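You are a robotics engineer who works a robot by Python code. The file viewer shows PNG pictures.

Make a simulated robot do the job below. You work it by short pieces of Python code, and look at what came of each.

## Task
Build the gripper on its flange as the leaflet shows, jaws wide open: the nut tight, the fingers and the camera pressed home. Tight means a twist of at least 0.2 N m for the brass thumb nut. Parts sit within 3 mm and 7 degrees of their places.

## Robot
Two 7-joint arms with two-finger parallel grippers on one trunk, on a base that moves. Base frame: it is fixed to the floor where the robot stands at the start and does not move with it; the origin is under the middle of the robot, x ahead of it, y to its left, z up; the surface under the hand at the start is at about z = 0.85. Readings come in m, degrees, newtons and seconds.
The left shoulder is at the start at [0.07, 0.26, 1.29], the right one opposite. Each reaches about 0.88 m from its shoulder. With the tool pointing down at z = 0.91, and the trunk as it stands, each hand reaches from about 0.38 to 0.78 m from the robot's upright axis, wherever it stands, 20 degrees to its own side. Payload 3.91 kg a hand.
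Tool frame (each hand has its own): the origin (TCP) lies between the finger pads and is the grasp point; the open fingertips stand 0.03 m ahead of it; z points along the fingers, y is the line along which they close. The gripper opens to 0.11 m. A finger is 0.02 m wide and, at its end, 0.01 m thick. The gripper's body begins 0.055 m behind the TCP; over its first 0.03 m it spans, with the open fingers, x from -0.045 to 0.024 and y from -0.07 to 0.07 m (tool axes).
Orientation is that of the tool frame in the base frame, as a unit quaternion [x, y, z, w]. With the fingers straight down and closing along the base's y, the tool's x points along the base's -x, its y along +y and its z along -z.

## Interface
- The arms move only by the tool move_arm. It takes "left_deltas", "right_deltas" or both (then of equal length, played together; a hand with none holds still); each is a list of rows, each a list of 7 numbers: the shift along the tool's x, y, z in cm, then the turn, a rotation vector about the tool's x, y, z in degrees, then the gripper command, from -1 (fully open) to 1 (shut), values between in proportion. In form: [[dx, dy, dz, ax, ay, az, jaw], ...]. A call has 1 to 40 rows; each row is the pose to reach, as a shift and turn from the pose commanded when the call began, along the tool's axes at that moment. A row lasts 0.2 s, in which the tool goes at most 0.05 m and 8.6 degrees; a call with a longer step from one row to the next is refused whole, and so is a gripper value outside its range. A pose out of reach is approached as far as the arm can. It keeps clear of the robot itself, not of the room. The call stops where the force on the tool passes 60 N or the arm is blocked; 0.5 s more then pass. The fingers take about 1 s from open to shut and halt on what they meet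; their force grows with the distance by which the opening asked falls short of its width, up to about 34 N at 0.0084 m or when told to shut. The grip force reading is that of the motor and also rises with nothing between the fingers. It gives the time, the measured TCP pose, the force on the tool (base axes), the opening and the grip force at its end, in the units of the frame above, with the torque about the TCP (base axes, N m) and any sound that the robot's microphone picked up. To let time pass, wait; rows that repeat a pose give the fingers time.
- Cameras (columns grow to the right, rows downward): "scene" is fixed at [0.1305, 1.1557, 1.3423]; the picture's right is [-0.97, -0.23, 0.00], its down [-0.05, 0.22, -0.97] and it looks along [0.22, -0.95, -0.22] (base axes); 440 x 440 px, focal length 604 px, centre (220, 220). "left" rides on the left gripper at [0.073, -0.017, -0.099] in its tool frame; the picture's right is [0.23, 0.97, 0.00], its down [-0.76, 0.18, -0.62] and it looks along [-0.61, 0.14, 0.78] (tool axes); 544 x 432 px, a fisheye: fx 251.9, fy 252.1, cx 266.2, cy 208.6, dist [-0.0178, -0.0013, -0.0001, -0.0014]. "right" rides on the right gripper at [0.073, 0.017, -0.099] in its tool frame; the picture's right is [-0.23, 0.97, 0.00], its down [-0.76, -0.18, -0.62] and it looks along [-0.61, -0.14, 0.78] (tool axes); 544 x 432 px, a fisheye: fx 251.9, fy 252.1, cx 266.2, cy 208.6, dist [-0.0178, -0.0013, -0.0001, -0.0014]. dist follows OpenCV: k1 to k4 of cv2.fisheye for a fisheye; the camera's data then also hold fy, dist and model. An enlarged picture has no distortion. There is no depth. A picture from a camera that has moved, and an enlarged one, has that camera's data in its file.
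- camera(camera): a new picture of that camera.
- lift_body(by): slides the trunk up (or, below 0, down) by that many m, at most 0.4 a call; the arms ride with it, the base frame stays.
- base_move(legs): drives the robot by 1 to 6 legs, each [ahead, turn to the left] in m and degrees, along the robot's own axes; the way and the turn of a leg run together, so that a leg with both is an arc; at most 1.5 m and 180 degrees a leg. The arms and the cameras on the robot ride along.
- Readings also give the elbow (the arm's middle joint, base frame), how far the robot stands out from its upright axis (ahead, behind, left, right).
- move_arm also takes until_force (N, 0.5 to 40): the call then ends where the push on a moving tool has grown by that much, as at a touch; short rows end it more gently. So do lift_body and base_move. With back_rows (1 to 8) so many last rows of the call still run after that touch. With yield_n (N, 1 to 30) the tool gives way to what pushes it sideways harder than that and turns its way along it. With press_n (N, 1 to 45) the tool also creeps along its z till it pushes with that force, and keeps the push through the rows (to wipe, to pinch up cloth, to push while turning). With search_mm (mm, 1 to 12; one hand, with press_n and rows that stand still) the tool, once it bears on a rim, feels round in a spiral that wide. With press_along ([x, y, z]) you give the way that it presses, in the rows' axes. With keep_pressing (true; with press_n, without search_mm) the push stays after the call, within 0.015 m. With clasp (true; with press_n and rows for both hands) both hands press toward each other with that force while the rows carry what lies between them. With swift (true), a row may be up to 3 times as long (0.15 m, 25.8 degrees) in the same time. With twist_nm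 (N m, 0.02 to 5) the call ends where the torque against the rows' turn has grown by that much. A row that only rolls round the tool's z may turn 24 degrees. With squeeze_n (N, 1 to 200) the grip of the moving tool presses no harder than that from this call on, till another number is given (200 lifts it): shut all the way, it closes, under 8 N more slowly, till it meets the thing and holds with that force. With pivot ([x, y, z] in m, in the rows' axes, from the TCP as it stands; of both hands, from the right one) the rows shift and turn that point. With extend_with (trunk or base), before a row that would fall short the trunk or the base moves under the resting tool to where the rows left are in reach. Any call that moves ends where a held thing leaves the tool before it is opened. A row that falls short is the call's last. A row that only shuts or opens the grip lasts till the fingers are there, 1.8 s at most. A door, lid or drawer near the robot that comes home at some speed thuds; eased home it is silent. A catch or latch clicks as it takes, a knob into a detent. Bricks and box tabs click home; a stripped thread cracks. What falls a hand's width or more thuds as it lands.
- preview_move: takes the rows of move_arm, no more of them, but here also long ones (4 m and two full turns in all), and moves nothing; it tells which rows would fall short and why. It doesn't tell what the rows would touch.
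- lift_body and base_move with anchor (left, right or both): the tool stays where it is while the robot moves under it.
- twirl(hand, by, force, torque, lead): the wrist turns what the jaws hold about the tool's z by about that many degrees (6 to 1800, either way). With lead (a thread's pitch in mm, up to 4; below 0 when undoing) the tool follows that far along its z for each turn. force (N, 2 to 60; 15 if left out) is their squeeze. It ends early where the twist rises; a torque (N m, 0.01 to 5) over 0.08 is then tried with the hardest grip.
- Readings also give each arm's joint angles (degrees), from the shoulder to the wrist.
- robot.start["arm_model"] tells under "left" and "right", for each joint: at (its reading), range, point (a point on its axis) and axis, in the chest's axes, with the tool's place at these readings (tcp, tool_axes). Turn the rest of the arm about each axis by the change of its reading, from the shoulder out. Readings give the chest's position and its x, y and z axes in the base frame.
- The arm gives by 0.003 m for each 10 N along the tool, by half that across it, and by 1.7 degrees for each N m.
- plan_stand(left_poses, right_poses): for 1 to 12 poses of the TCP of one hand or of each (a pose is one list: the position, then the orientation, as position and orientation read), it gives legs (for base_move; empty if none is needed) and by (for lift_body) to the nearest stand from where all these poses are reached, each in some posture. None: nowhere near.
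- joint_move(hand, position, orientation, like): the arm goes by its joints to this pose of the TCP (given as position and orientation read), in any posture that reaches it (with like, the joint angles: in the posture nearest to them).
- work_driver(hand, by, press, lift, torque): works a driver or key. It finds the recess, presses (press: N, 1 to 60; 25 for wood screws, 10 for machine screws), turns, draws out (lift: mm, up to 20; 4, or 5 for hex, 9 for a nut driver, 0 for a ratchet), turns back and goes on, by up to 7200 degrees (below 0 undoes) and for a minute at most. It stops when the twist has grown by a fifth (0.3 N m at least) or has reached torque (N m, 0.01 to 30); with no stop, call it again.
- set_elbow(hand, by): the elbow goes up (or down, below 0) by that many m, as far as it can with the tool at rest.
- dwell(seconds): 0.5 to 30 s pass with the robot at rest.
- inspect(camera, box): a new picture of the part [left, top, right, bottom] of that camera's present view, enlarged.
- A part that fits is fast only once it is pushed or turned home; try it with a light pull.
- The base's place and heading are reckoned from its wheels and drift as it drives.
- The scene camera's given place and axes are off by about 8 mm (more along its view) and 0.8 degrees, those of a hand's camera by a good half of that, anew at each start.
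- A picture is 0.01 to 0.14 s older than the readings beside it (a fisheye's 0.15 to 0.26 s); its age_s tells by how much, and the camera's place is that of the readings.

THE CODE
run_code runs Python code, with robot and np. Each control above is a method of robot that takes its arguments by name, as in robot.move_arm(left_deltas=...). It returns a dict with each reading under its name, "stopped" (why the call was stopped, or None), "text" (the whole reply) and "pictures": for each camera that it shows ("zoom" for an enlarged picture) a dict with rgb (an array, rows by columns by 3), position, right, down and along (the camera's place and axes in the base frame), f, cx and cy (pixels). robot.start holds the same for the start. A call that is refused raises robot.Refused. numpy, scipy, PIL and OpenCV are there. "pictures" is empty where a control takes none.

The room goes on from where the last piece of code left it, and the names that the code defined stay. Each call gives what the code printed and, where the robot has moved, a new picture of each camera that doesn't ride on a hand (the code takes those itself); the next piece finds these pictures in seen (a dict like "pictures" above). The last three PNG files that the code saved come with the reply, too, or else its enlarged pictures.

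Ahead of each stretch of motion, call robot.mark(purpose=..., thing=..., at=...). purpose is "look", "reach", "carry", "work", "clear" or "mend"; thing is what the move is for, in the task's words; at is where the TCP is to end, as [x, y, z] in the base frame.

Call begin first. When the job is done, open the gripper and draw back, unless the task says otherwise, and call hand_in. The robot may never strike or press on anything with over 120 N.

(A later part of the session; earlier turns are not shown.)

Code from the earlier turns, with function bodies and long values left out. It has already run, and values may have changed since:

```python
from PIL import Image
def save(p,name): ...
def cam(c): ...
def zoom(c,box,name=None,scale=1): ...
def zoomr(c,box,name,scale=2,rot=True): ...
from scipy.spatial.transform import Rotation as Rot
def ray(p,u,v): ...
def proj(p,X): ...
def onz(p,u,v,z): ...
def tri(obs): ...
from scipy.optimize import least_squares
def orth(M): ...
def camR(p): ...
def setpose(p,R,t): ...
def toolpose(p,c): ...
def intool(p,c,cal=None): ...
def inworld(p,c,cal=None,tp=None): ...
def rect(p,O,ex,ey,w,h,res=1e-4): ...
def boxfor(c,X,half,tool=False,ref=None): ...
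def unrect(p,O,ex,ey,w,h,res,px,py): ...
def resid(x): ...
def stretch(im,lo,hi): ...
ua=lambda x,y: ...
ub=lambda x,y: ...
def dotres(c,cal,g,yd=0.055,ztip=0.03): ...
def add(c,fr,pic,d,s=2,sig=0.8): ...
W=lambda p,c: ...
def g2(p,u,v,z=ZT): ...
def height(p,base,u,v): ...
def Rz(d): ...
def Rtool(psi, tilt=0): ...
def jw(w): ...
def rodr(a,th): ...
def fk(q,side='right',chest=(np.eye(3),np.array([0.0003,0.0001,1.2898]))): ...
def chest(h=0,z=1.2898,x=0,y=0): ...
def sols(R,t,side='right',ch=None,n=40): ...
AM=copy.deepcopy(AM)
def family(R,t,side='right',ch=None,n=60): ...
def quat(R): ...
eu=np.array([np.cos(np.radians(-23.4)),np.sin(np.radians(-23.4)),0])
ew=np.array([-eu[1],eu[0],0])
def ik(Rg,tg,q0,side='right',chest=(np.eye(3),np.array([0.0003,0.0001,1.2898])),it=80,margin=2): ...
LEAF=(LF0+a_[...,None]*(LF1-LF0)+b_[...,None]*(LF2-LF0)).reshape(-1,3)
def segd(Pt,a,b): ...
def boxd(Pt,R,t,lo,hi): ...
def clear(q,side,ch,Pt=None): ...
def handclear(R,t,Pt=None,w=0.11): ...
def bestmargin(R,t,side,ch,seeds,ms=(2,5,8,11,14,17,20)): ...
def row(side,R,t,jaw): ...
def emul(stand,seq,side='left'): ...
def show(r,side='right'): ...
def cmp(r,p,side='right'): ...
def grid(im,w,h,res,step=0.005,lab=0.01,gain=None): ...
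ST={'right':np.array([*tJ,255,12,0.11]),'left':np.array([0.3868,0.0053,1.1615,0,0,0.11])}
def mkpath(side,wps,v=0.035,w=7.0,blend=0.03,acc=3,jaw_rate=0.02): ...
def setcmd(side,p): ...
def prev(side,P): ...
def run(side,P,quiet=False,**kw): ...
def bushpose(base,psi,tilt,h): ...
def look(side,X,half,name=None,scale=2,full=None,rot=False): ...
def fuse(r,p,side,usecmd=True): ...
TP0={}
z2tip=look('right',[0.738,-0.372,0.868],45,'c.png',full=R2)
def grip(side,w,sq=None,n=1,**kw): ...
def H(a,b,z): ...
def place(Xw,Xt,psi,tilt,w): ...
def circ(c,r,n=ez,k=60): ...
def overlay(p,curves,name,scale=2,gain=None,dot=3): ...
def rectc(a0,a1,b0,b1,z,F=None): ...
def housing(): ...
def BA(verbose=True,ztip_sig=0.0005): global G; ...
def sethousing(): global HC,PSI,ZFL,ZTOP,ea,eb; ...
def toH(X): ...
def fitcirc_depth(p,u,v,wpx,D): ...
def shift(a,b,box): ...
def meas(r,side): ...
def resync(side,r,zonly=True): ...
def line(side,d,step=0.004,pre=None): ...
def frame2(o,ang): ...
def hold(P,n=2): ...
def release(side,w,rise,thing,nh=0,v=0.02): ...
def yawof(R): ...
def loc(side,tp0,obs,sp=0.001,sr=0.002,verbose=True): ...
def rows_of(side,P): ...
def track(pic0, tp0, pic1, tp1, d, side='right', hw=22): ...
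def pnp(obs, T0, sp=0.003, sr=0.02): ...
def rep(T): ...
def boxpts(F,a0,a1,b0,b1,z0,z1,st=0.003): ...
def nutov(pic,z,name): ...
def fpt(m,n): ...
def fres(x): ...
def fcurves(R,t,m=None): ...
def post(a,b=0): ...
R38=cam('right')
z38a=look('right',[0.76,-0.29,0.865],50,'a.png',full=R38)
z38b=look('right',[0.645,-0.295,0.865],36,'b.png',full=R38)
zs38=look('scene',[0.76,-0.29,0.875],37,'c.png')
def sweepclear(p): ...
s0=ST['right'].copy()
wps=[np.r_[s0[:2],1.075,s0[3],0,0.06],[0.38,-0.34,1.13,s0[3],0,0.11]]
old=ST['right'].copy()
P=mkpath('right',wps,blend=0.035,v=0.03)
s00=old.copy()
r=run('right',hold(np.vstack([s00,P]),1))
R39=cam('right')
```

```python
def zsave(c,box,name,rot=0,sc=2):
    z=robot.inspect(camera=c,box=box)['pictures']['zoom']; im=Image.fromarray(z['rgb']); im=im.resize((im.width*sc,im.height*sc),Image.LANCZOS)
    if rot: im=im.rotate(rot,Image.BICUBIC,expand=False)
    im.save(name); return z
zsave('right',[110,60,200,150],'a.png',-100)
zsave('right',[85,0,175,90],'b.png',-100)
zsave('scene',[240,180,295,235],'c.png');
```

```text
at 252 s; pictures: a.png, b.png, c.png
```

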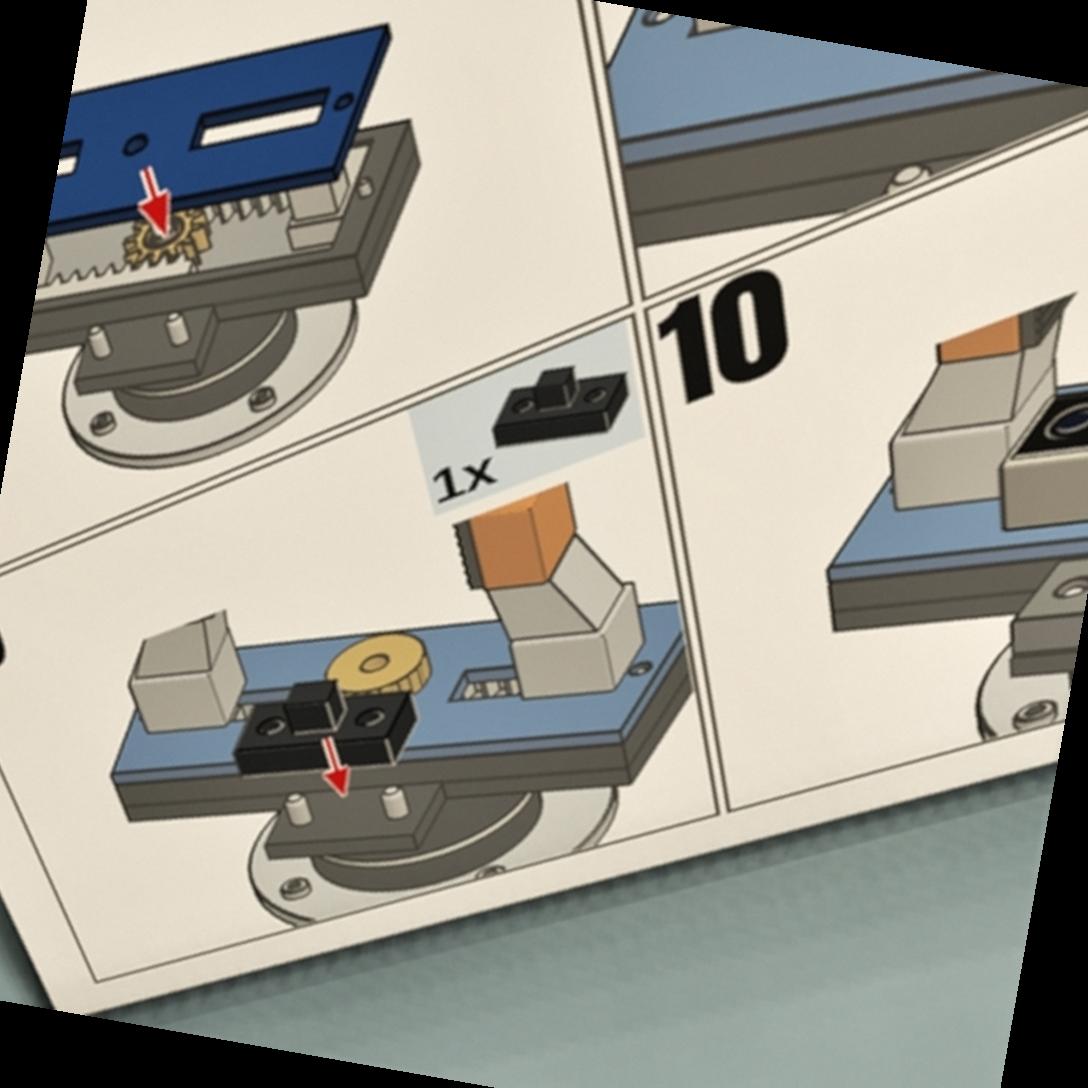

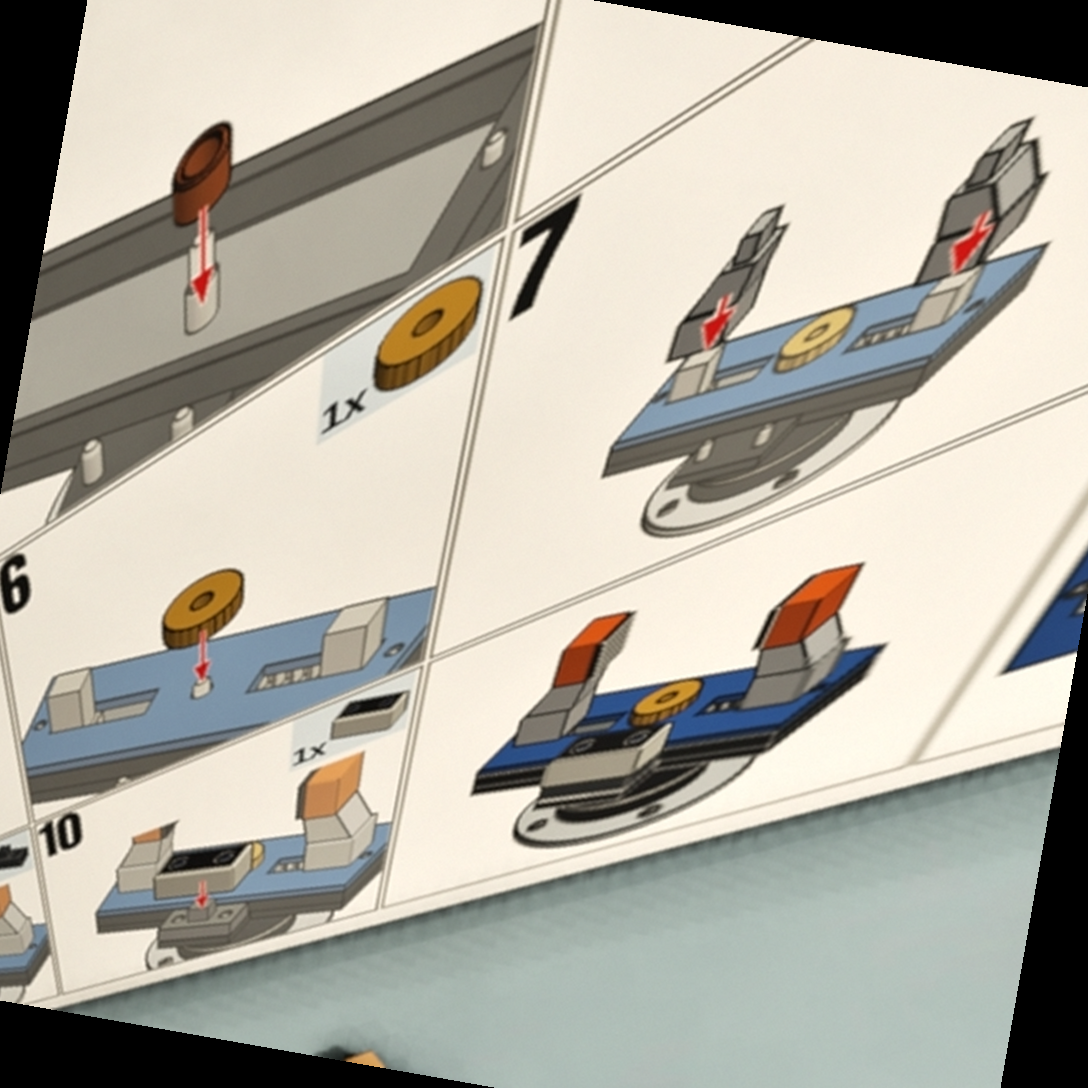

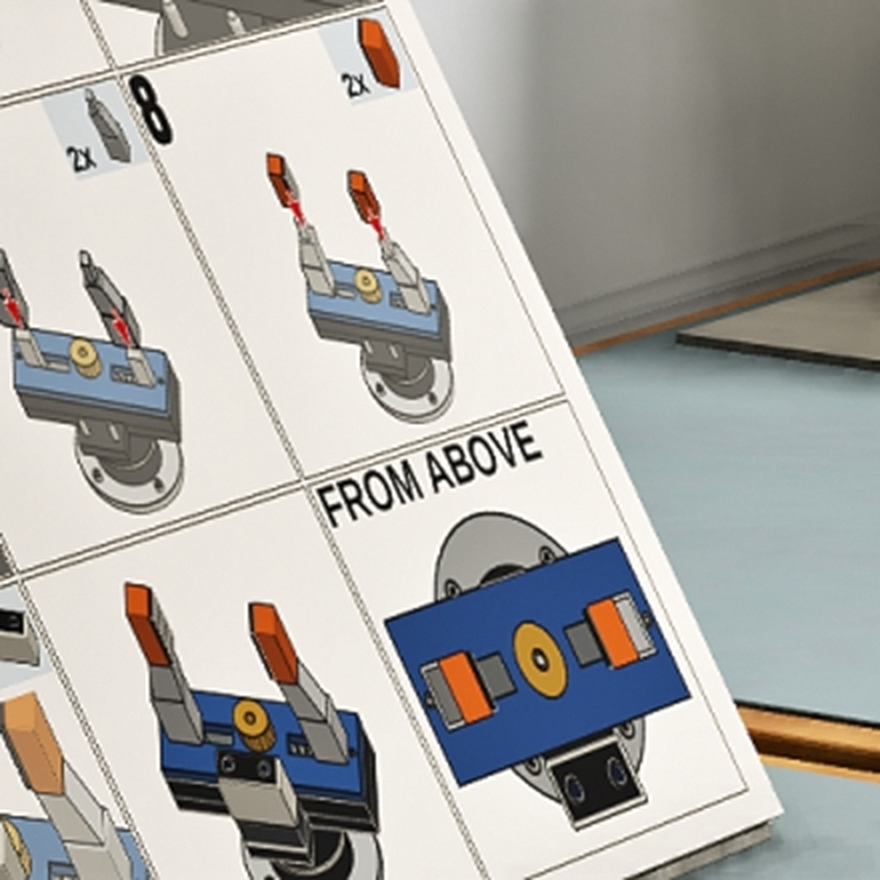

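```python
def sv(z,name,gain=None,sc=2):
    im=z['rgb']
    if gain: im=np.clip((im/255.)**gain*255,0,255).astype(np.uint8)
    Image.fromarray(im).resize((im.shape[1]*sc,im.shape[0]*sc),Image.LANCZOS).save(name)
sv(z2tip,'a.png',0.7)
zs39c=look('scene',[0.69,-0.29,0.865],30); sv(zs39c,'b.png',0.6)
sv(z38b,'c.png',0.55)
ps=inworld(zs38,'scene')
for n,uv in {'t1a':(136,654),'t1b':(201,659),'t1c':(249,635),'t2a':(615,446),'t2b':(646,463),'t2c':(727,450),'bra':(421,596),'brb':(498,609),'brc':(626,559)}.items(): print(n,onz(ps,uv[0]/2,uv[1]/2,0.8503))
```

```text
t1a [ 0.7937 -0.2026  0.8503]
t1b [ 0.7787 -0.2025  0.8503]
t1c [ 0.7756 -0.2202  0.8503]
t2a [ 0.7517 -0.3723  0.8503]
t2b [ 0.7395 -0.3608  0.8503]
t2c [ 0.7249 -0.375   0.8503]
bra [ 0.7504 -0.2542  0.8503]
brb [ 0.7304 -0.2492  0.8503]
brc [ 0.7166 -0.2896  0.8503]
at 252 s; pictures: a.png, b.png, c.png
```

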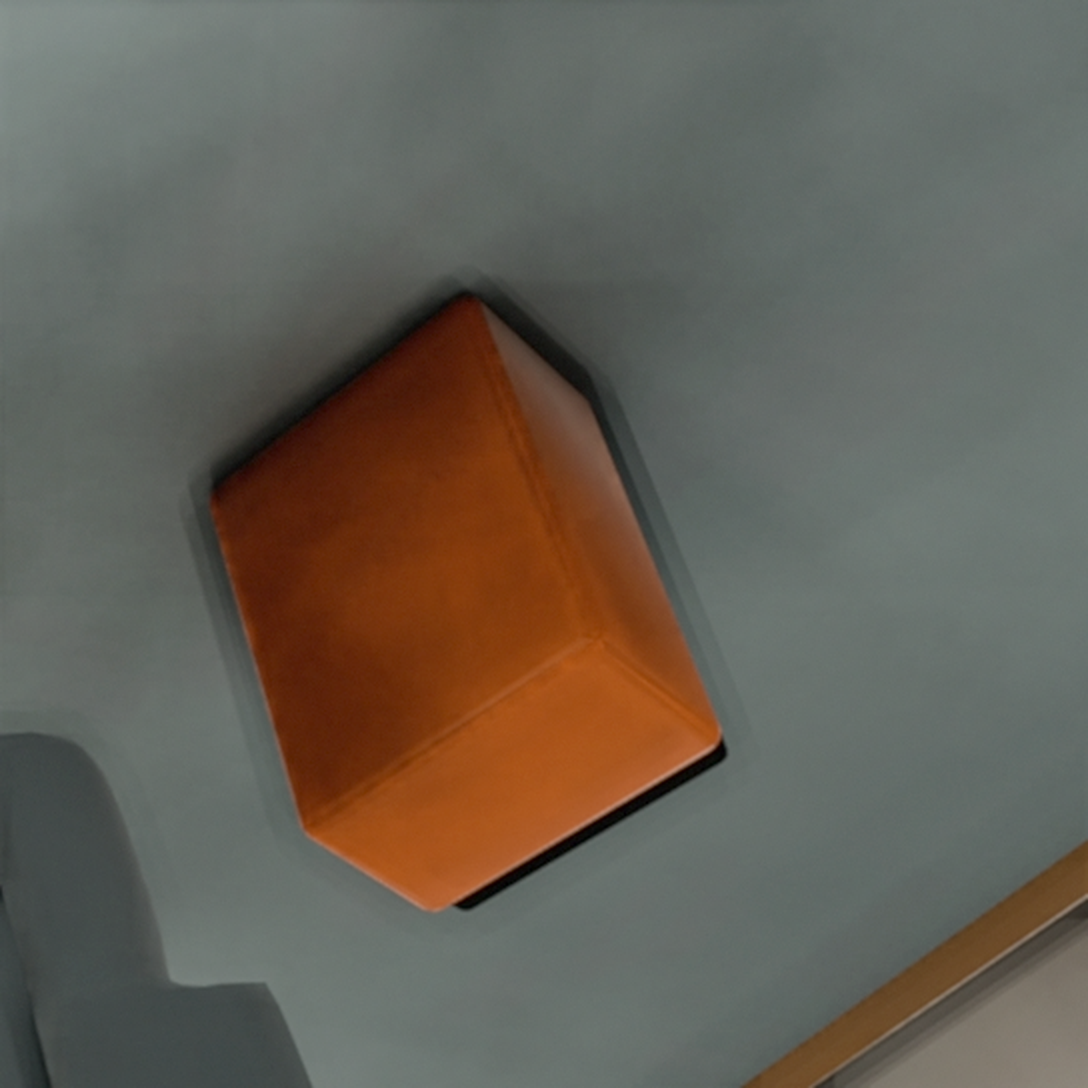

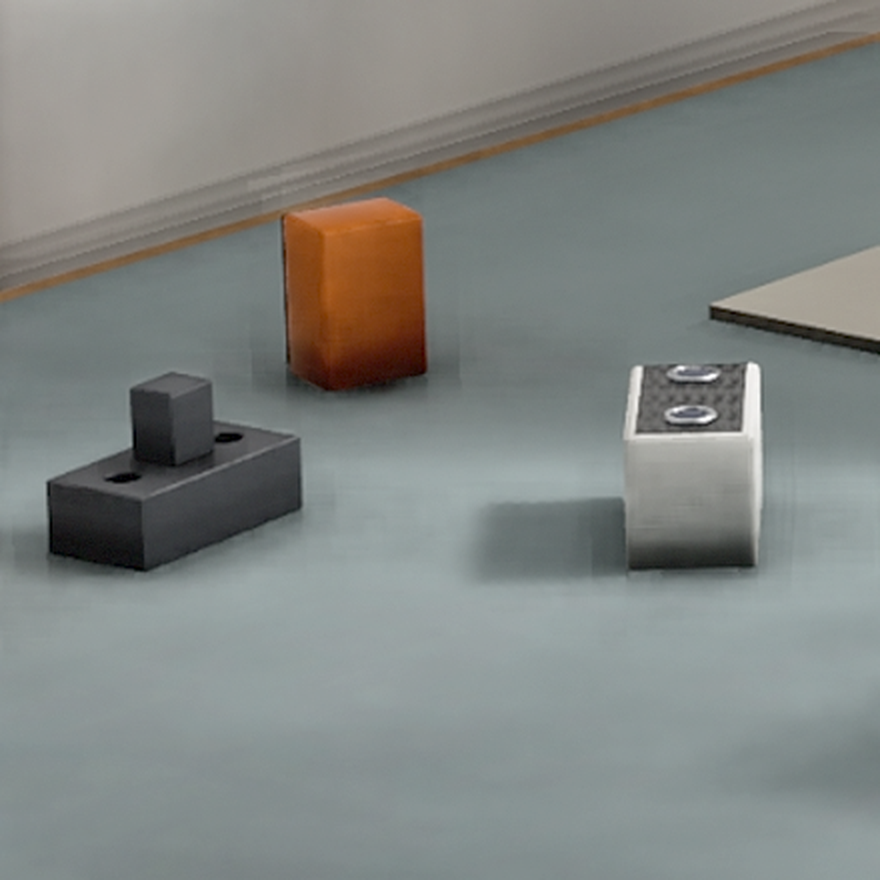

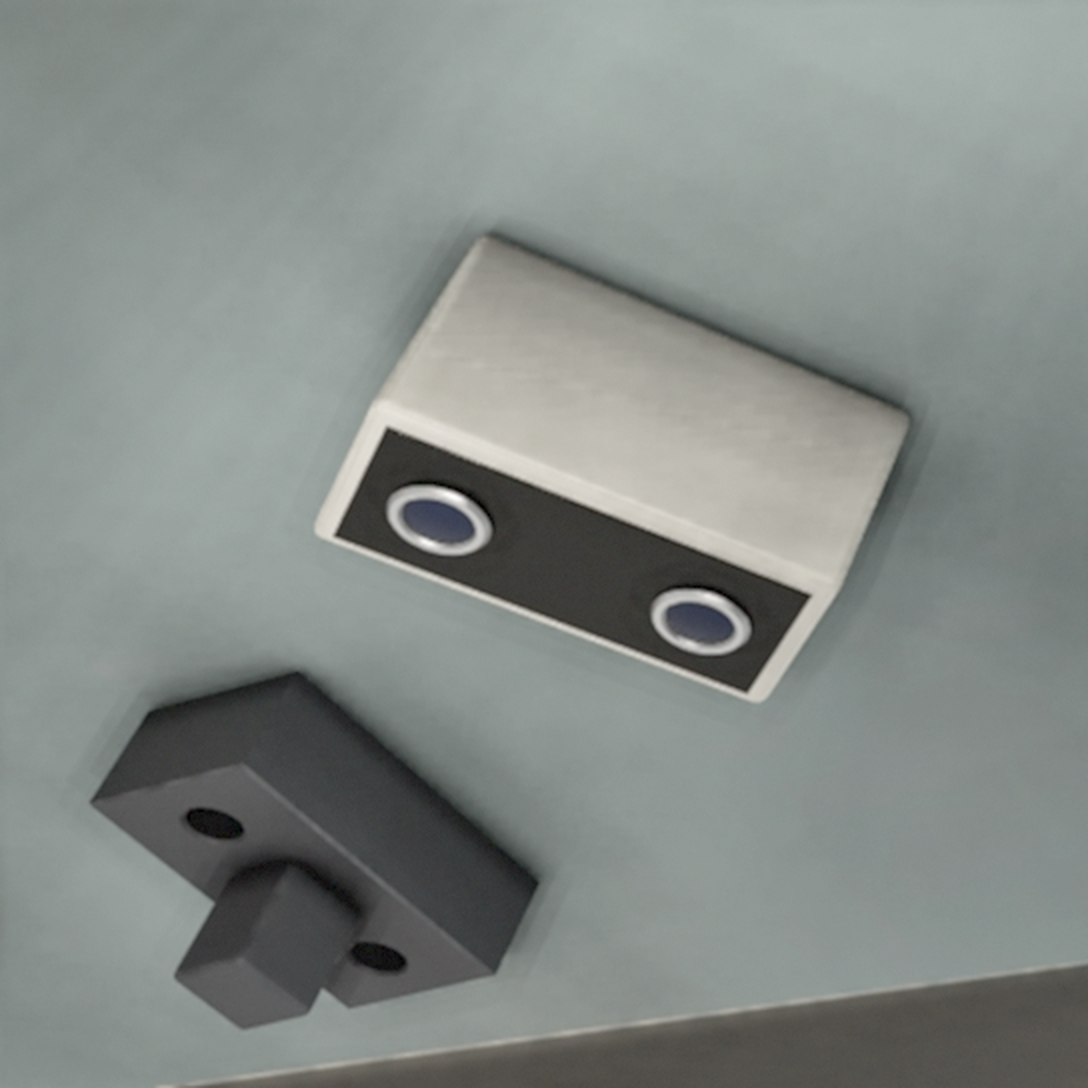

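```python
SG={'+':1,'-':-1}
def bpt(m,n):
    k=n[0]
    if k=='h': return [SG[n[1]]*m['hx'],m['hy'],m['h']]
    sx,sy=SG[n[1]],SG[n[2]]
    if k=='0': return [sx*m['L']/2,sy*m['W']/2,0]
    if k=='1': return [sx*m['L']/2,sy*m['W']/2,m['h']]
    if k=='2': return [sx*m['tl']/2,m['ty']+sy*m['tw']/2,m['h']]
    if k=='3': return [sx*m['tl']/2,m['ty']+sy*m['tw']/2,m['ht']]
def cpt(m,n):
    k=n[0]
    if k=='l': return [SG[n[1]]*m['lx'],m['ly'],m['lh']]
    sx,sy=SG[n[1]],SG[n[2]]
    if k=='0': return [sx*m['L']/2,sy*m['W']/2,0]
    if k=='1': return [sx*m['L']/2,sy*m['W']/2,m['h']]
    if k=='2': return [sx*m['pl']/2,sy*m['pw']/2,m['ph']]
def tpt(m,n):
    k=n[0];sx,sy=SG[n[1]],SG[n[2]]
    if k=='0': return [sx*m['L']/2,sy*m['W']/2,0]
    if k=='1': return [m['xa'] if sx<0 else m['xb'],sy*m['W2']/2,m['h']]
def fitobj(f,m0,poses,obs,sd=0.003,srot=0.002,zt=0.8503,fixed=()):
    keys=[k for k in m0 if k not in fixed]; cams=[]
    for p,_,_ in obs:
        if not any(p is c for c in cams): cams.append(p)
    def unp(x):
        m=dict(m0); m.update({k:m0[k]+x[i] for i,k in enumerate(keys)}); n=len(keys)
        Ps=[np.array(p)+x[n+3*i:n+3*i+3]*[1,1,1000] for i,p in enumerate(poses)]; n+=3*len(poses)
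        return m,Ps,x[n:].reshape(-1,3)
    def res(x):
        m,Ps,cr=unp(x); r=[]
        for p,j,d in obs:
            ci=[i for i,c in enumerate(cams) if c is p][0]
            q=setpose(p,Rot.from_rotvec(cr[ci]).as_matrix()@camR(p),np.array(p['position']))
            X=np.array([f(m,n) for n in d])@Rz(Ps[j][2]).T+[Ps[j][0],Ps[j][1],zt]
            r.append(((proj(q,X)-np.array(list(d.values()))/2)/0.9).ravel())
        return np.r_[np.concatenate(r),x[:len(keys)]/sd,(cr/np.array([[0.0004 if np.linalg.norm(np.array(c['position'])-[0.13,1.155,1.34])<0.05 else srot] for c in cams])).ravel()]
    s=least_squares(res,np.zeros(len(keys)+3*len(poses)+3*len(cams)),x_scale=0.001)
    m,Ps,cr=unp(s.x); N=len(s.fun)-len(keys)-3*len(cams)
    print('res',np.round(s.fun[:N],1)); print({k:round(float(v)*1000,2) for k,v in m.items()},Ps,np.round(cr*1000,1)); return m,Ps
p38=inworld(z38b,'right',None,TP0['r38']); p38a=inworld(z38a,'right',None,TP0['r38']); p39=inworld(zs39c,'scene'); ps38=inworld(zs38,'scene')
BM,BP=fitobj(bpt,dict(L=.043,W=.02,h=.0127,tl=.011,tw=.009,ty=0,ht=.025,hx=.014,hy=0),[[0.7355,-0.2745,71]],
 [(p38,0,{'0-+':(299,672),'0++':(538,883),'0--':(150,712),'1--':(90,802),'1-+':(243,764),'1++':(496,973),'1+-':(350,1009),'h-':(215,823),'h+':(379,957),'3--':(174,976),'3-+':(241,957),'3++':(309,1013),'3+-':(243,1029)}),
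  (p39,0,{'0+-':(50,553),'0++':(145,571),'0-+':(301,507),'1+-':(47,481),'1++':(141,499),'1-+':(300,436),'h+':(123,477),'h-':(226,437),'3+-':(130,386),'3++':(171,393),'3-+':(212,379),'3--':(173,372)})])
CM,CP=fitobj(cpt,dict(L=.046,W=.022,h=.024,pl=.042,pw=.018,ph=.0243,lx=.013,ly=0,lh=.025),[[0.6445,-0.2948,107.5]],
 [(p38,0,{'0-+':(484,234),'0++':(912,416),'1-+':(374,402),'1++':(838,587),'1--':(313,531),'1+-':(763,705),'l-':(439,520),'l+':(700,621),'2-+':(385,428),'2++':(811,596),'2+-':(748,692),'2--':(334,536)}),
  (p39,0,{'0+-':(628,569),'0++':(757,568),'1+-':(624,436),'1++':(754,435),'1--':(632,364),'1-+':(760,363),'l+':(690,413),'l-':(694,372)})])
p2=inworld(z2tip,'right',None,TP0['r2']); print(p2['position'],[onz(p2,u/2,v/2,0.8503) for u,v in[(210,493),(470,291),(590,400)]])
```

```text
res [-0.3 -0.3  0.5 -0.3 -0.  -0.8  0.3  0.6  0.  -0.1 -0.7  0.7  0.  -0.7 -0.1 -0.1  0.3 -0.3 -0.2 -0.2 -0.4  1.5  0.2  0.2  0.3 -0.2 -0.1 -1.3 -0.2 -0.6  0.7 -0.5 -0.2
 -0.7  0.4 -0.3 -0.1  0.1 -0.1  0.5 -0.5  0.6  0.2  0.7  0.3  1.2  0.4  0.3 -0.7 -0.1]
{'L': 43.7, 'W': 21.77, 'h': 13.19, 'tl': 11.32, 'tw': 9.44, 'ty': 0.08, 'ht': 27.07, 'hx': 14.09, 'hy': 0.02} [array([ 0.7346, -0.2745, 72.2379])] [[ 0.1 -0.   0.4]
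 [-0.1 -0.1 -0. ]]
res [-0.8 -1.   0.1 -0.6  0.4  0.2  0.6  0.2 -0.4  1.3 -0.8 -0.6  0.2  0.1  0.2  0.1  0.5  0.   0.1  0.3 -0.   0.4 -0.  -0.4  0.3 -0.3 -0.3 -1.5  0.5  1.3 -0.4  0.2  0.7
  0.6 -1.  -0.4  0.   0.2 -0.1 -0.1]
{'L': 45.56, 'W': 22.52, 'h': 23.97, 'pl': 41.77, 'pw': 18.51, 'ph': 24.7, 'lx': 12.97, 'ly': -0.06, 'lh': 25.35} [array([  0.6438,  -0.2946, 107.4735])] [[-0.6 -0.7 -0.1]
 [ 0.  -0.   0.1]]
[ 0.6774 -0.2554  0.9769] [array([ 0.726 , -0.3769,  0.8503]), array([ 0.7402, -0.3613,  0.8503]), array([ 0.7515, -0.3714,  0.8503])]
at 252 s; pictures: none, as the robot has not moved
```

```python
TM,TPp=fitobj(tpt,dict(L=.0155,W=.02,W2=.02,xa=-.0077,xb=.0077,h=.03),[[0.738,-0.374,-42],[0.785,-0.211,-5]],
 [(p2,0,{'0--':(210,493),'0-+':(470,291),'0++':(590,400),'1--':(304,830),'1-+':(598,637),'1++':(723,740),'1+-':(431,913)}),
  (p39,0,{'0++':(290,371),'0-+':(328,391),'0--':(427,375),'1++':(285,214),'1-+':(324,227),'1--':(422,212),'1+-':(386,198)}),
  (ps38,1,{'0++':(136,654),'0-+':(201,659),'0--':(249,635),'1++':(130,512),'1-+':(196,513),'1--':(244,492),'1+-':(180,487)})])
def tcurves(R,t,m=None,f=tpt,ks='01',col='cyan'):
    m=m or TM; T=lambda L:np.array([f(m,n) for n in L])@R.T+t
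    return [(T([k+'++',k+'+-',k+'--',k+'-+',k+'++']),col) for k in ks]
def tab(p): return Rz(p[2]),np.array([p[0],p[1],0.8503])
FB=[0.8163,-0.3104,6.4]
cv=tcurves(*tab(TPp[0]))+tcurves(*tab(TPp[1]))+fcurves(*tab(FB))+tcurves(*tab(BP[0]),BM,bpt,'0123')
overlay(ps38,cv,'a.png',gain=0.7); overlay(p38a,cv,'b.png',gain=0.7)
zt1=look('scene',[0.785,-0.211,0.865],12,'c.png')
```

```text
res [ 0.3 -0.6 -0.3 -1.  -0.3  0.3 -0.9  0.3  0.3  1.1 -0.1  0.1  1.  -0.2  0.1  0.3 -0.9 -0.3 -0.2 -1.5  0.8 -0.5 -0.7  2.1  0.6  0.9  0.2 -1.  -0.1 -0.3 -0.6  0.6 -0.7
 -2.4  1.1  0.4 -0.   3.2 -0.  -0.4  0.4 -1. ]
{'L': 15.26, 'W': 21.1, 'W2': 21.01, 'xa': -8.39, 'xb': 6.79, 'h': 31.45} [array([  0.7387,  -0.3741, -42.174 ]), array([ 0.7854, -0.2127, -4.0633])] [[ 0.2 -0.1 -0.2]
 [-0.  -0.1  0.2]
 [ 0.   0.  -0. ]]
at 252 s; pictures: a.png, b.png, c.png
```

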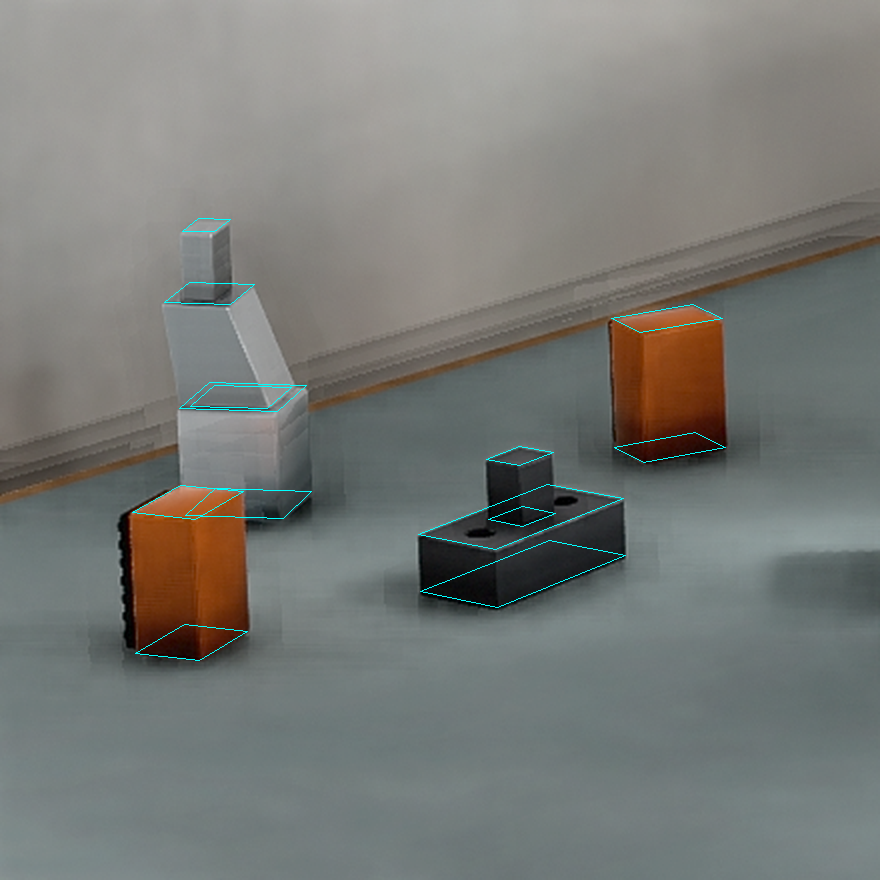

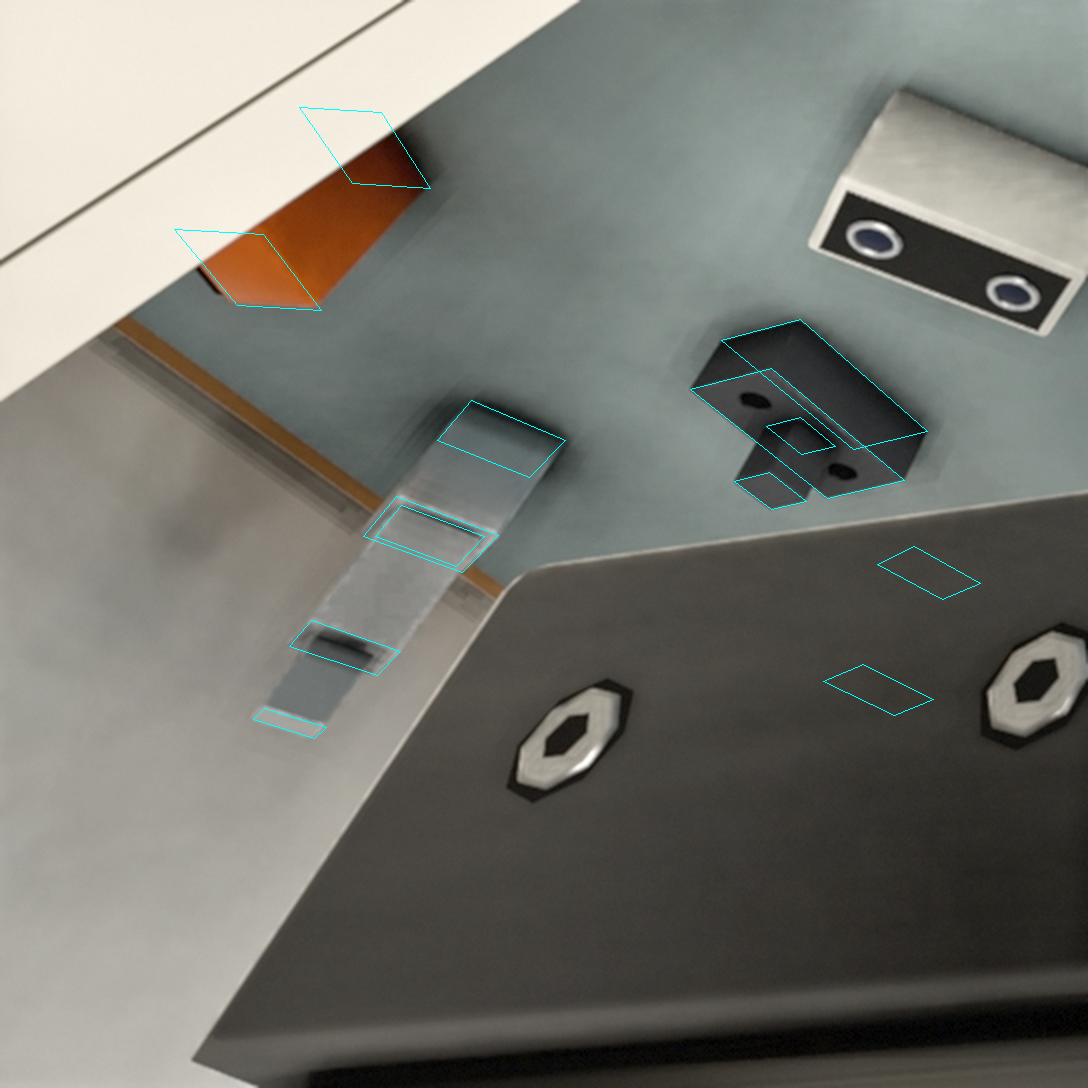

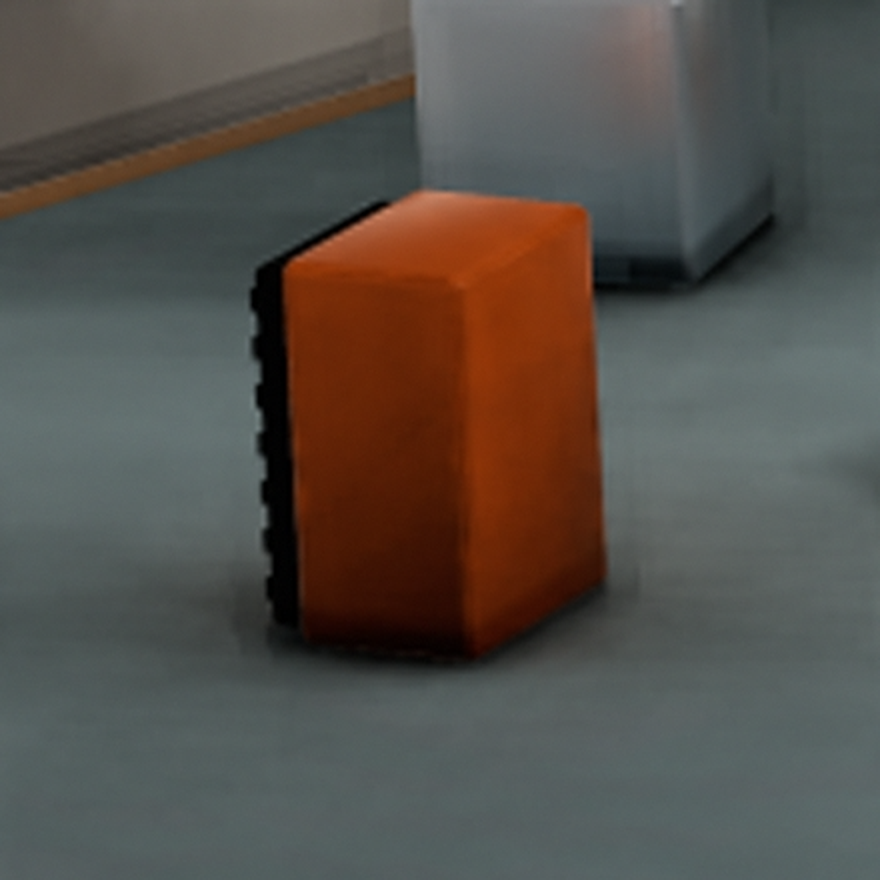

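```python
aR=-0.0522+0.00675; aL=0.0527-0.00675
def seqY():
    S=[]
    def pick(p,z,psi,zup): S.extend([([p[0],p[1],zup],psi,0),([p[0],p[1],z],psi,0),([p[0],p[1],zup],psi,0)])
    def put(X,psi,zup,tilt=0): S.extend([([X[0],X[1],zup],psi,tilt),(list(X),psi,tilt),([X[0],X[1],zup],psi,tilt)])
    pick(FB,0.89,6.4,0.97); S.append(([0.65,-0.24,1.0],126,0)); put(H(0.0527,0,0.968),245.7,1.04)
    pick(TPp[1],0.885,176,0.95); put(H(aR,0,1.012),245.7,1.06)
    pick(TPp[0],0.885,138,0.95); put(H(aL,0,1.012),65.7,1.06)
    pick(BP[0],0.883,162,0.95); put(H(0,-0.042,0.941),155.7,1.06)
    pick(CP[0],0.885,197.5,0.95); put(H(0,-0.042,0.956),155.7,1.06)
    return S
S=seqY(); print(len(S),eu,ew)
for st in [(-62,0.05,0.02,1.29),(-55,0.04,0.02,1.29),(-50,0.03,0.02,1.29),(-62,0.03,0.015,1.29),(-62,0.0,0.0,1.29),(-70,0.0,0.0,1.29),(-70,0.03,0.015,1.29)]:
    out=[]
    for part in (S[:7],S[7:19],S[19:]):
        try: out.append(emul(st,part)[:200])
        except robot.Refused as e: out.append('ref '+str(e)[:80])
    print(st,*out,sep='\n   ')
```

```text
31 [ 0.9178 -0.3971  0.    ] [0.3971 0.9178 0.    ]
(-62, 0.05, 0.02, 1.29)
   left hand would fall short: row 1, 2, 3, 4 (row 1: joint 3, 7 at its end (1 is at the shoulder); short by 0.048 m and 5.0 degrees; another posture of the arm reaches the last pose; with extend_with th
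   left hand would fall short: row 1, 2, 3, 4, 5, 6, 7, 8, 9, 10 (row 1: joint 3, 7 at its end (1 is at the shoulder); short by 0.511 m and 104.0 degrees; another posture of the arm reaches the last pose
   left hand would fall short: row 1, 2, 3, 4, 5, 6, 7, 8, 9, 10, 11, 12 (row 1: joint 3, 7 at its end (1 is at the shoulder); short by 0.465 m and 116.0 degrees; another posture of the arm reaches the l
(-55, 0.04, 0.02, 1.29)
   left hand would fall short: row 1, 2, 3, 4 (row 1: joint 3, 7 at its end (1 is at the shoulder); short by 0.085 m and 9.0 degrees; another posture of the arm reaches the last pose; with extend_with th
   left hand would fall short: row 1, 2, 3, 4, 5, 6, 7, 8, 9, 10 (row 1: joint 3, 7 at its end (1 is at the shoulder); short by 0.485 m and 110.0 degrees; another posture of the arm reaches the last pose
   left hand would fall short: row 1, 2, 3, 4, 5, 6, 7, 8, 9, 10, 11, 12 (row 1: joint 3, 7 at its end (1 is at the shoulder); short by 0.441 m and 123.0 degrees; another posture of the arm reaches the l
(-50, 0.03, 0.02, 1.29)
   left hand would fall short: row 1, 2, 3, 4, 5, 6, 7 (row 1: joint 3, 7 at its end (1 is at the shoulder); short by 0.119 m and 11.0 degrees; another posture of the arm reaches the last pose; with exte
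   left hand would fall short: row 1, 2, 3, 4, 5, 6, 7, 8, 9, 10 (row 1: joint 3, 7 at its end (1 is at the shoulder); short by 0.47 m and 115.0 degrees; another posture of the arm reaches the last pose;
   left hand would fall short: row 1, 2, 3, 4, 5, 6, 7, 8, 9, 10, 11, 12 (row 1: joint 3, 7 at its end (1 is at the shoulder); short by 0.427 m and 128.0 degrees; another posture of the arm reaches the l
(-62, 0.03, 0.015, 1.29)
   left hand would fall short: row 1, 2, 3, 4 (row 1: joint 3, 7 at its end (1 is at the shoulder); short by 0.107 m and 12.0 degrees; another posture of the arm reaches the last pose; with extend_with t
   left hand would fall short: row 1, 2, 3, 4, 5, 6, 7, 8, 9, 10 (row 1: joint 7 at its end (1 is at the shoulder); short by 0.53 m and 105.0 degrees; another posture of the arm reaches the last pose; wi
   left hand would fall short: row 1, 2, 3, 4, 5, 6, 7, 8, 9, 10, 11, 12 (row 1: joint 7 at its end (1 is at the shoulder); short by 0.485 m and 117.0 degrees; another posture of the arm reaches the last
(-62, 0.0, 0.0, 1.29)
   left hand would fall short: row 1, 2, 3, 4 (row 1: joint 3, 7 at its end (1 is at the shoulder); short by 0.19 m and 20.0 degrees; another posture of the arm reaches the last pose; with extend_with th
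   left hand would fall short: row 1, 2, 3, 4, 5, 6, 7, 8, 9, 10 (row 1: joint 3, 7 at its end (1 is at the shoulder); short by 0.556 m and 105.0 degrees; another posture of the arm reaches the last pose
   left hand would fall short: row 1, 2, 3, 4, 5, 6, 7, 8, 9, 10, 11, 12 (row 1: joint 3, 7 at its end (1 is at the shoulder); short by 0.511 m and 117.0 degrees; another posture of the arm reaches the l
(-70, 0.0, 0.0, 1.29)
   left hand would fall short: row 1, 2, 3, 4 (row 1: joint 3, 7 at its end (1 is at the shoulder); short by 0.214 m and 22.0 degrees; another posture of the arm reaches the last pose; with extend_with t
   left hand would fall short: row 1, 2, 3, 4, 5, 6, 7, 8, 9, 10 (row 1: joint 7 at its end (1 is at the shoulder); short by 0.604 m and 99.0 degrees; another posture of the arm reaches the last pose; wi
   left hand would fall short: row 1, 2, 3, 4, 5, 6, 7, 8, 9, 10, 11, 12 (row 1: joint 3, 7 at its end (1 is at the shoulder); short by 0.55 m and 110.0 degrees; another posture of the arm reaches the la
(-70, 0.03, 0.015, 1.29)
   left hand would fall short: row 1, 2, 3, 4 (row 1: joint 3, 7 at its end (1 is at the shoulder); short by 0.135 m and 15.0 degrees; another posture of the arm reaches the last pose; with extend_with t
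   left hand would fall short: row 1, 2, 3, 4, 5, 6, 7, 8, 9, 10 (row 1: joint 7 at its end (1 is at the shoulder); short by 0.569 m and 98.0 degrees; another posture of the arm reaches the last pose; wi
   left hand would fall short: row 1, 2, 3, 4, 5, 6, 7, 8, 9, 10, 11, 12 (row 1: joint 7 at its end (1 is at the shoulder); short by 0.523 m and 109.0 degrees; another posture of the arm reaches the last
at 252 s; pictures: scene
```

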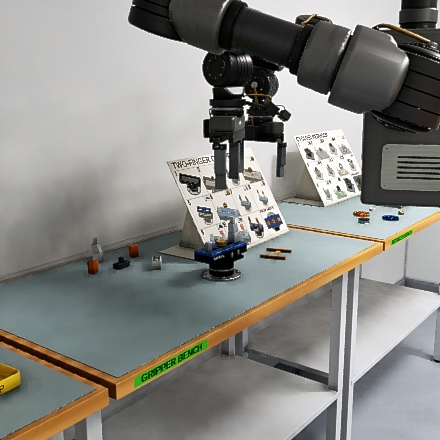

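```python
print(AM['left']['range'])
qL=np.array(r['left_joint angles'])
def stand_ch(st): 
    c=st[1]*eu+st[2]*ew; return chest(st[0],st[3],c[0],c[1])
poses={'B6':(FB[:2]+[0.89],6.4),'B186':(FB[:2]+[0.89],186.4),'Lpost':(H(0.0527,0,0.968),65.7),'t1':(list(TPp[1][:2])+[0.885],176),'Rtip':(H(aR,0,1.012),245.7),'Rtipup':(H(aR,0,1.06),245.7),'t2':(list(TPp[0][:2])+[0.885],138),'Ltip':(H(aL,0,1.012),65.7),'Ltipup':(H(aL,0,1.06),65.7),'br':(list(BP[0][:2])+[0.883],162),'shelf':(H(0,-0.042,0.941),155.7),'shelfup':(H(0,-0.042,1.06),155.7),'cam':(list(CP[0][:2])+[0.885],197.5)}
for st in [(-62,0.05,0.02,1.317),(-55,0.05,0.02,1.317),(-62,0.05,0.02,1.29)]:
    ch_=stand_ch(st); print(st)
    for n,(t,psi) in poses.items():
        q0=qL.copy(); q0[6]=-155+psi+62
        m,q=bestmargin(Rtool(psi),t,'left',ch_,[q0,q0+[-20,20,0,-40,0,0,0],q0+[-30,10,-20,-60,20,-20,-40]])
        print('  ',n,psi,m,None if q is None else (np.round(q),round(clear(q,'left',ch_),3)),round(handclear(Rtool(psi),np.array(t),None,0.045),3))
```

```text
[[-66.0, 170.0], [-23.0, 147.0], [-147.0, 147.0], [2.0, 144.0], [-84.0, 84.0], [-115.0, 115.0], [-172.0, 172.0]]
(-62, 0.05, 0.02, 1.317)
   B6 6.4 5 (array([  77.,   25., -142.,   17.,  -50.,   47., -185.]), np.float64(0.095)) 0.113
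   B186 186.4 2 (array([  76.,   24., -142.,   15.,  -50.,   48.,   -6.]), np.float64(0.093)) 0.16
   Lpost 65.7 14 (array([  93.,   42., -115.,  127.,  -70.,  -12.,  -60.]), np.float64(0.163)) 0.13
   t1 176 20 (array([  80.,   52., -111.,   62.,  -61.,    7.,  -18.]), np.float64(0.189)) 0.175
   Rtip 245.7 20 (array([ 103.,   27., -119.,  117.,  -64.,    0.,  125.]), np.float64(0.148)) 0.096
   Rtipup 245.7 20 (array([ 110.,   27., -120.,  120.,  -64.,    6.,  127.]), np.float64(0.174)) 0.121
   t2 138 20 (array([  78.,   20., -126.,   24.,  -60.,   30.,  -54.]), np.float64(0.015)) 0.053
   Ltip 65.7 11 (array([  99.,   42., -113.,  130.,  -73.,   -6.,  -56.]), np.float64(0.178)) 0.141
   Ltipup 65.7 8 (array([ 105.,   43., -109.,  133.,  -76.,    2.,  -54.]), np.float64(0.2)) 0.158
   br 162 20 (array([  81.,   45., -112.,   64.,  -61.,    6.,  -23.]), np.float64(0.112)) 0.098
   shelf 155.7 20 (array([  92.,   29., -120.,  124.,  -64.,  -15.,   39.]), np.float64(0.158)) 0.098
   shelfup 155.7 8 (array([ 103.,   33., -106.,  134.,  -76.,    2.,   48.]), np.float64(0.217)) 0.16
   cam 197.5 20 (array([  81.,   43., -110.,   81.,  -63.,   -3.,   29.]), np.float64(0.064)) 0.033
(-55, 0.05, 0.02, 1.317)
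   B6 6.4 -1 None 0.113
   B186 186.4 -1 None 0.16
   Lpost 65.7 20 (array([  97.,   32., -120.,  121.,  -64.,   -8.,  -64.]), np.float64(0.163)) 0.13
   t1 176 20 (array([  81.,   38., -115.,   52.,  -61.,   13.,  -21.]), np.float64(0.184)) 0.175
   Rtip 245.7 20 (array([ 102.,   18., -118.,  109.,  -64.,    3.,  120.]), np.float64(0.148)) 0.096
   Rtipup 245.7 20 (array([ 109.,   18., -117.,  112.,  -64.,    9.,  122.]), np.float64(0.174)) 0.121
   t2 138 -1 None 0.053
   Ltip 65.7 20 (array([ 104.,   31., -121.,  123.,  -64.,   -3.,  -60.]), np.float64(0.178)) 0.141
   Ltipup 65.7 17 (array([ 110.,   32., -117.,  126.,  -67.,    4.,  -58.]), np.float64(0.2)) 0.158
   br 162 20 (array([  81.,   31., -116.,   53.,  -61.,   11.,  -26.]), np.float64(0.109)) 0.098
   shelf 155.7 20 (array([  92.,   21., -119.,  117.,  -64.,  -11.,   34.]), np.float64(0.158)) 0.098
   shelfup 155.7 17 (array([ 108.,   23., -114.,  126.,  -67.,    4.,   42.]), np.float64(0.217)) 0.16
   cam 197.5 20 (array([  82.,   31., -113.,   72.,  -62.,    1.,   26.]), np.float64(0.064)) 0.033
(-62, 0.05, 0.02, 1.29)
   B6 6.4 11 (array([  80.,   25., -136.,   18.,  -59.,   42., -193.]), np.float64(0.096)) 0.113
   B186 186.4 11 (array([  80.,   25., -136.,   18.,  -59.,   42.,  -13.]), np.float64(0.096)) 0.16
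   Lpost 65.7 14 (array([  98.,   42., -116.,  130.,  -70.,   -9.,  -58.]), np.float64(0.163)) 0.13
   t1 176 20 (array([  83.,   54., -111.,   65.,  -64.,    7.,  -18.]), np.float64(0.189)) 0.175
   Rtip 245.7 20 (array([ 107.,   27., -120.,  119.,  -64.,    4.,  126.]), np.float64(0.148)) 0.096
   Rtipup 245.7 20 (array([ 115.,   27., -120.,  121.,  -64.,   10.,  128.]), np.float64(0.174)) 0.121
   t2 138 20 (array([  82.,   23., -122.,   31.,  -64.,   25.,  -54.]), np.float64(0.021)) 0.053
   Ltip 65.7 11 (array([ 104.,   42., -113.,  132.,  -73.,   -2.,  -55.]), np.float64(0.178)) 0.141
   Ltipup 65.7 8 (array([ 110.,   43., -109.,  134.,  -76.,    6.,  -53.]), np.float64(0.2)) 0.158
   br 162 20 (array([  84.,   46., -112.,   68.,  -64.,    6.,  -22.]), np.float64(0.112)) 0.098
   shelf 155.7 17 (array([  94.,   30., -118.,  127.,  -67.,  -12.,   42.]), np.float64(0.158)) 0.098
   shelfup 155.7 8 (array([ 107.,   33., -105.,  135.,  -76.,    6.,   48.]), np.float64(0.217)) 0.16
   cam 197.5 20 (array([  85.,   44., -113.,   85.,  -64.,   -1.,   31.]), np.float64(0.064)) 0.033
at 252 s; pictures: none, as the robot has not moved
```

```python
ch_=stand_ch((-62,0.05,0.02,1.317)); q0=qL.copy(); q0[6]=-50
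t2=list(TPp[0][:2])+[0.885]
m,q=bestmargin(Rtool(138),t2,'left',ch_,[q0,q0+[-20,20,0,-40,0,0,0],q0+[-30,10,-20,-60,20,-20,-40]])
R_,t_,P_,Ax_=fk(q,'left',ch_); print(np.round(P_,3)); print(np.round(Ax_,2))
print(LEAF.shape,LEAF.min(0),LEAF.max(0))
for a_,b_ in((P_[1],P_[3]),(P_[3],P_[4]),(P_[4],P_[5]),(P_[5],t_-0.085*R_[:,2])): print(segd(LEAF,a_,b_))
i=np.argmin(np.linalg.norm(LEAF-P_[5],axis=1)); print(LEAF[i])
zs=look('scene',[0.64,-0.41,0.98],75); pw=inworld(zs,'scene')
sel=LEAF[np.random.RandomState(0).choice(len(LEAF),min(len(LEAF),900),replace=False)]
overlay(pw,[(x[None],'red') for x in sel],'a.png',dot=1)
zw=look('scene',[0.387,0.005,1.36],75,'b.png')
```

```text
[[ 0.253  0.025  1.317]
 [ 0.317  0.059  1.317]
 [ 0.399 -0.016  1.295]
 [ 0.572 -0.205  1.223]
 [ 0.701 -0.383  1.142]
 [ 0.739 -0.374  1.075]
 [ 0.739 -0.374  1.02 ]]
[[-0.88 -0.47  0.  ]
 [ 0.1  -0.18  0.98]
 [-0.73  0.66  0.2 ]
 [ 0.31  0.57 -0.76]
 [-0.84 -0.21 -0.5 ]
 [-0.24  0.97 -0.  ]
 [-0.    0.    1.  ]]
(2700, 3) [ 0.3503 -0.7967  0.853 ] [ 0.6523 -0.3648  1.1115]
0.2567002968817978
0.06951667410907111
0.06951667410907111
0.10545989433363871
[ 0.6523 -0.4223  1.1115]
at 252 s; pictures: a.png, b.png
```

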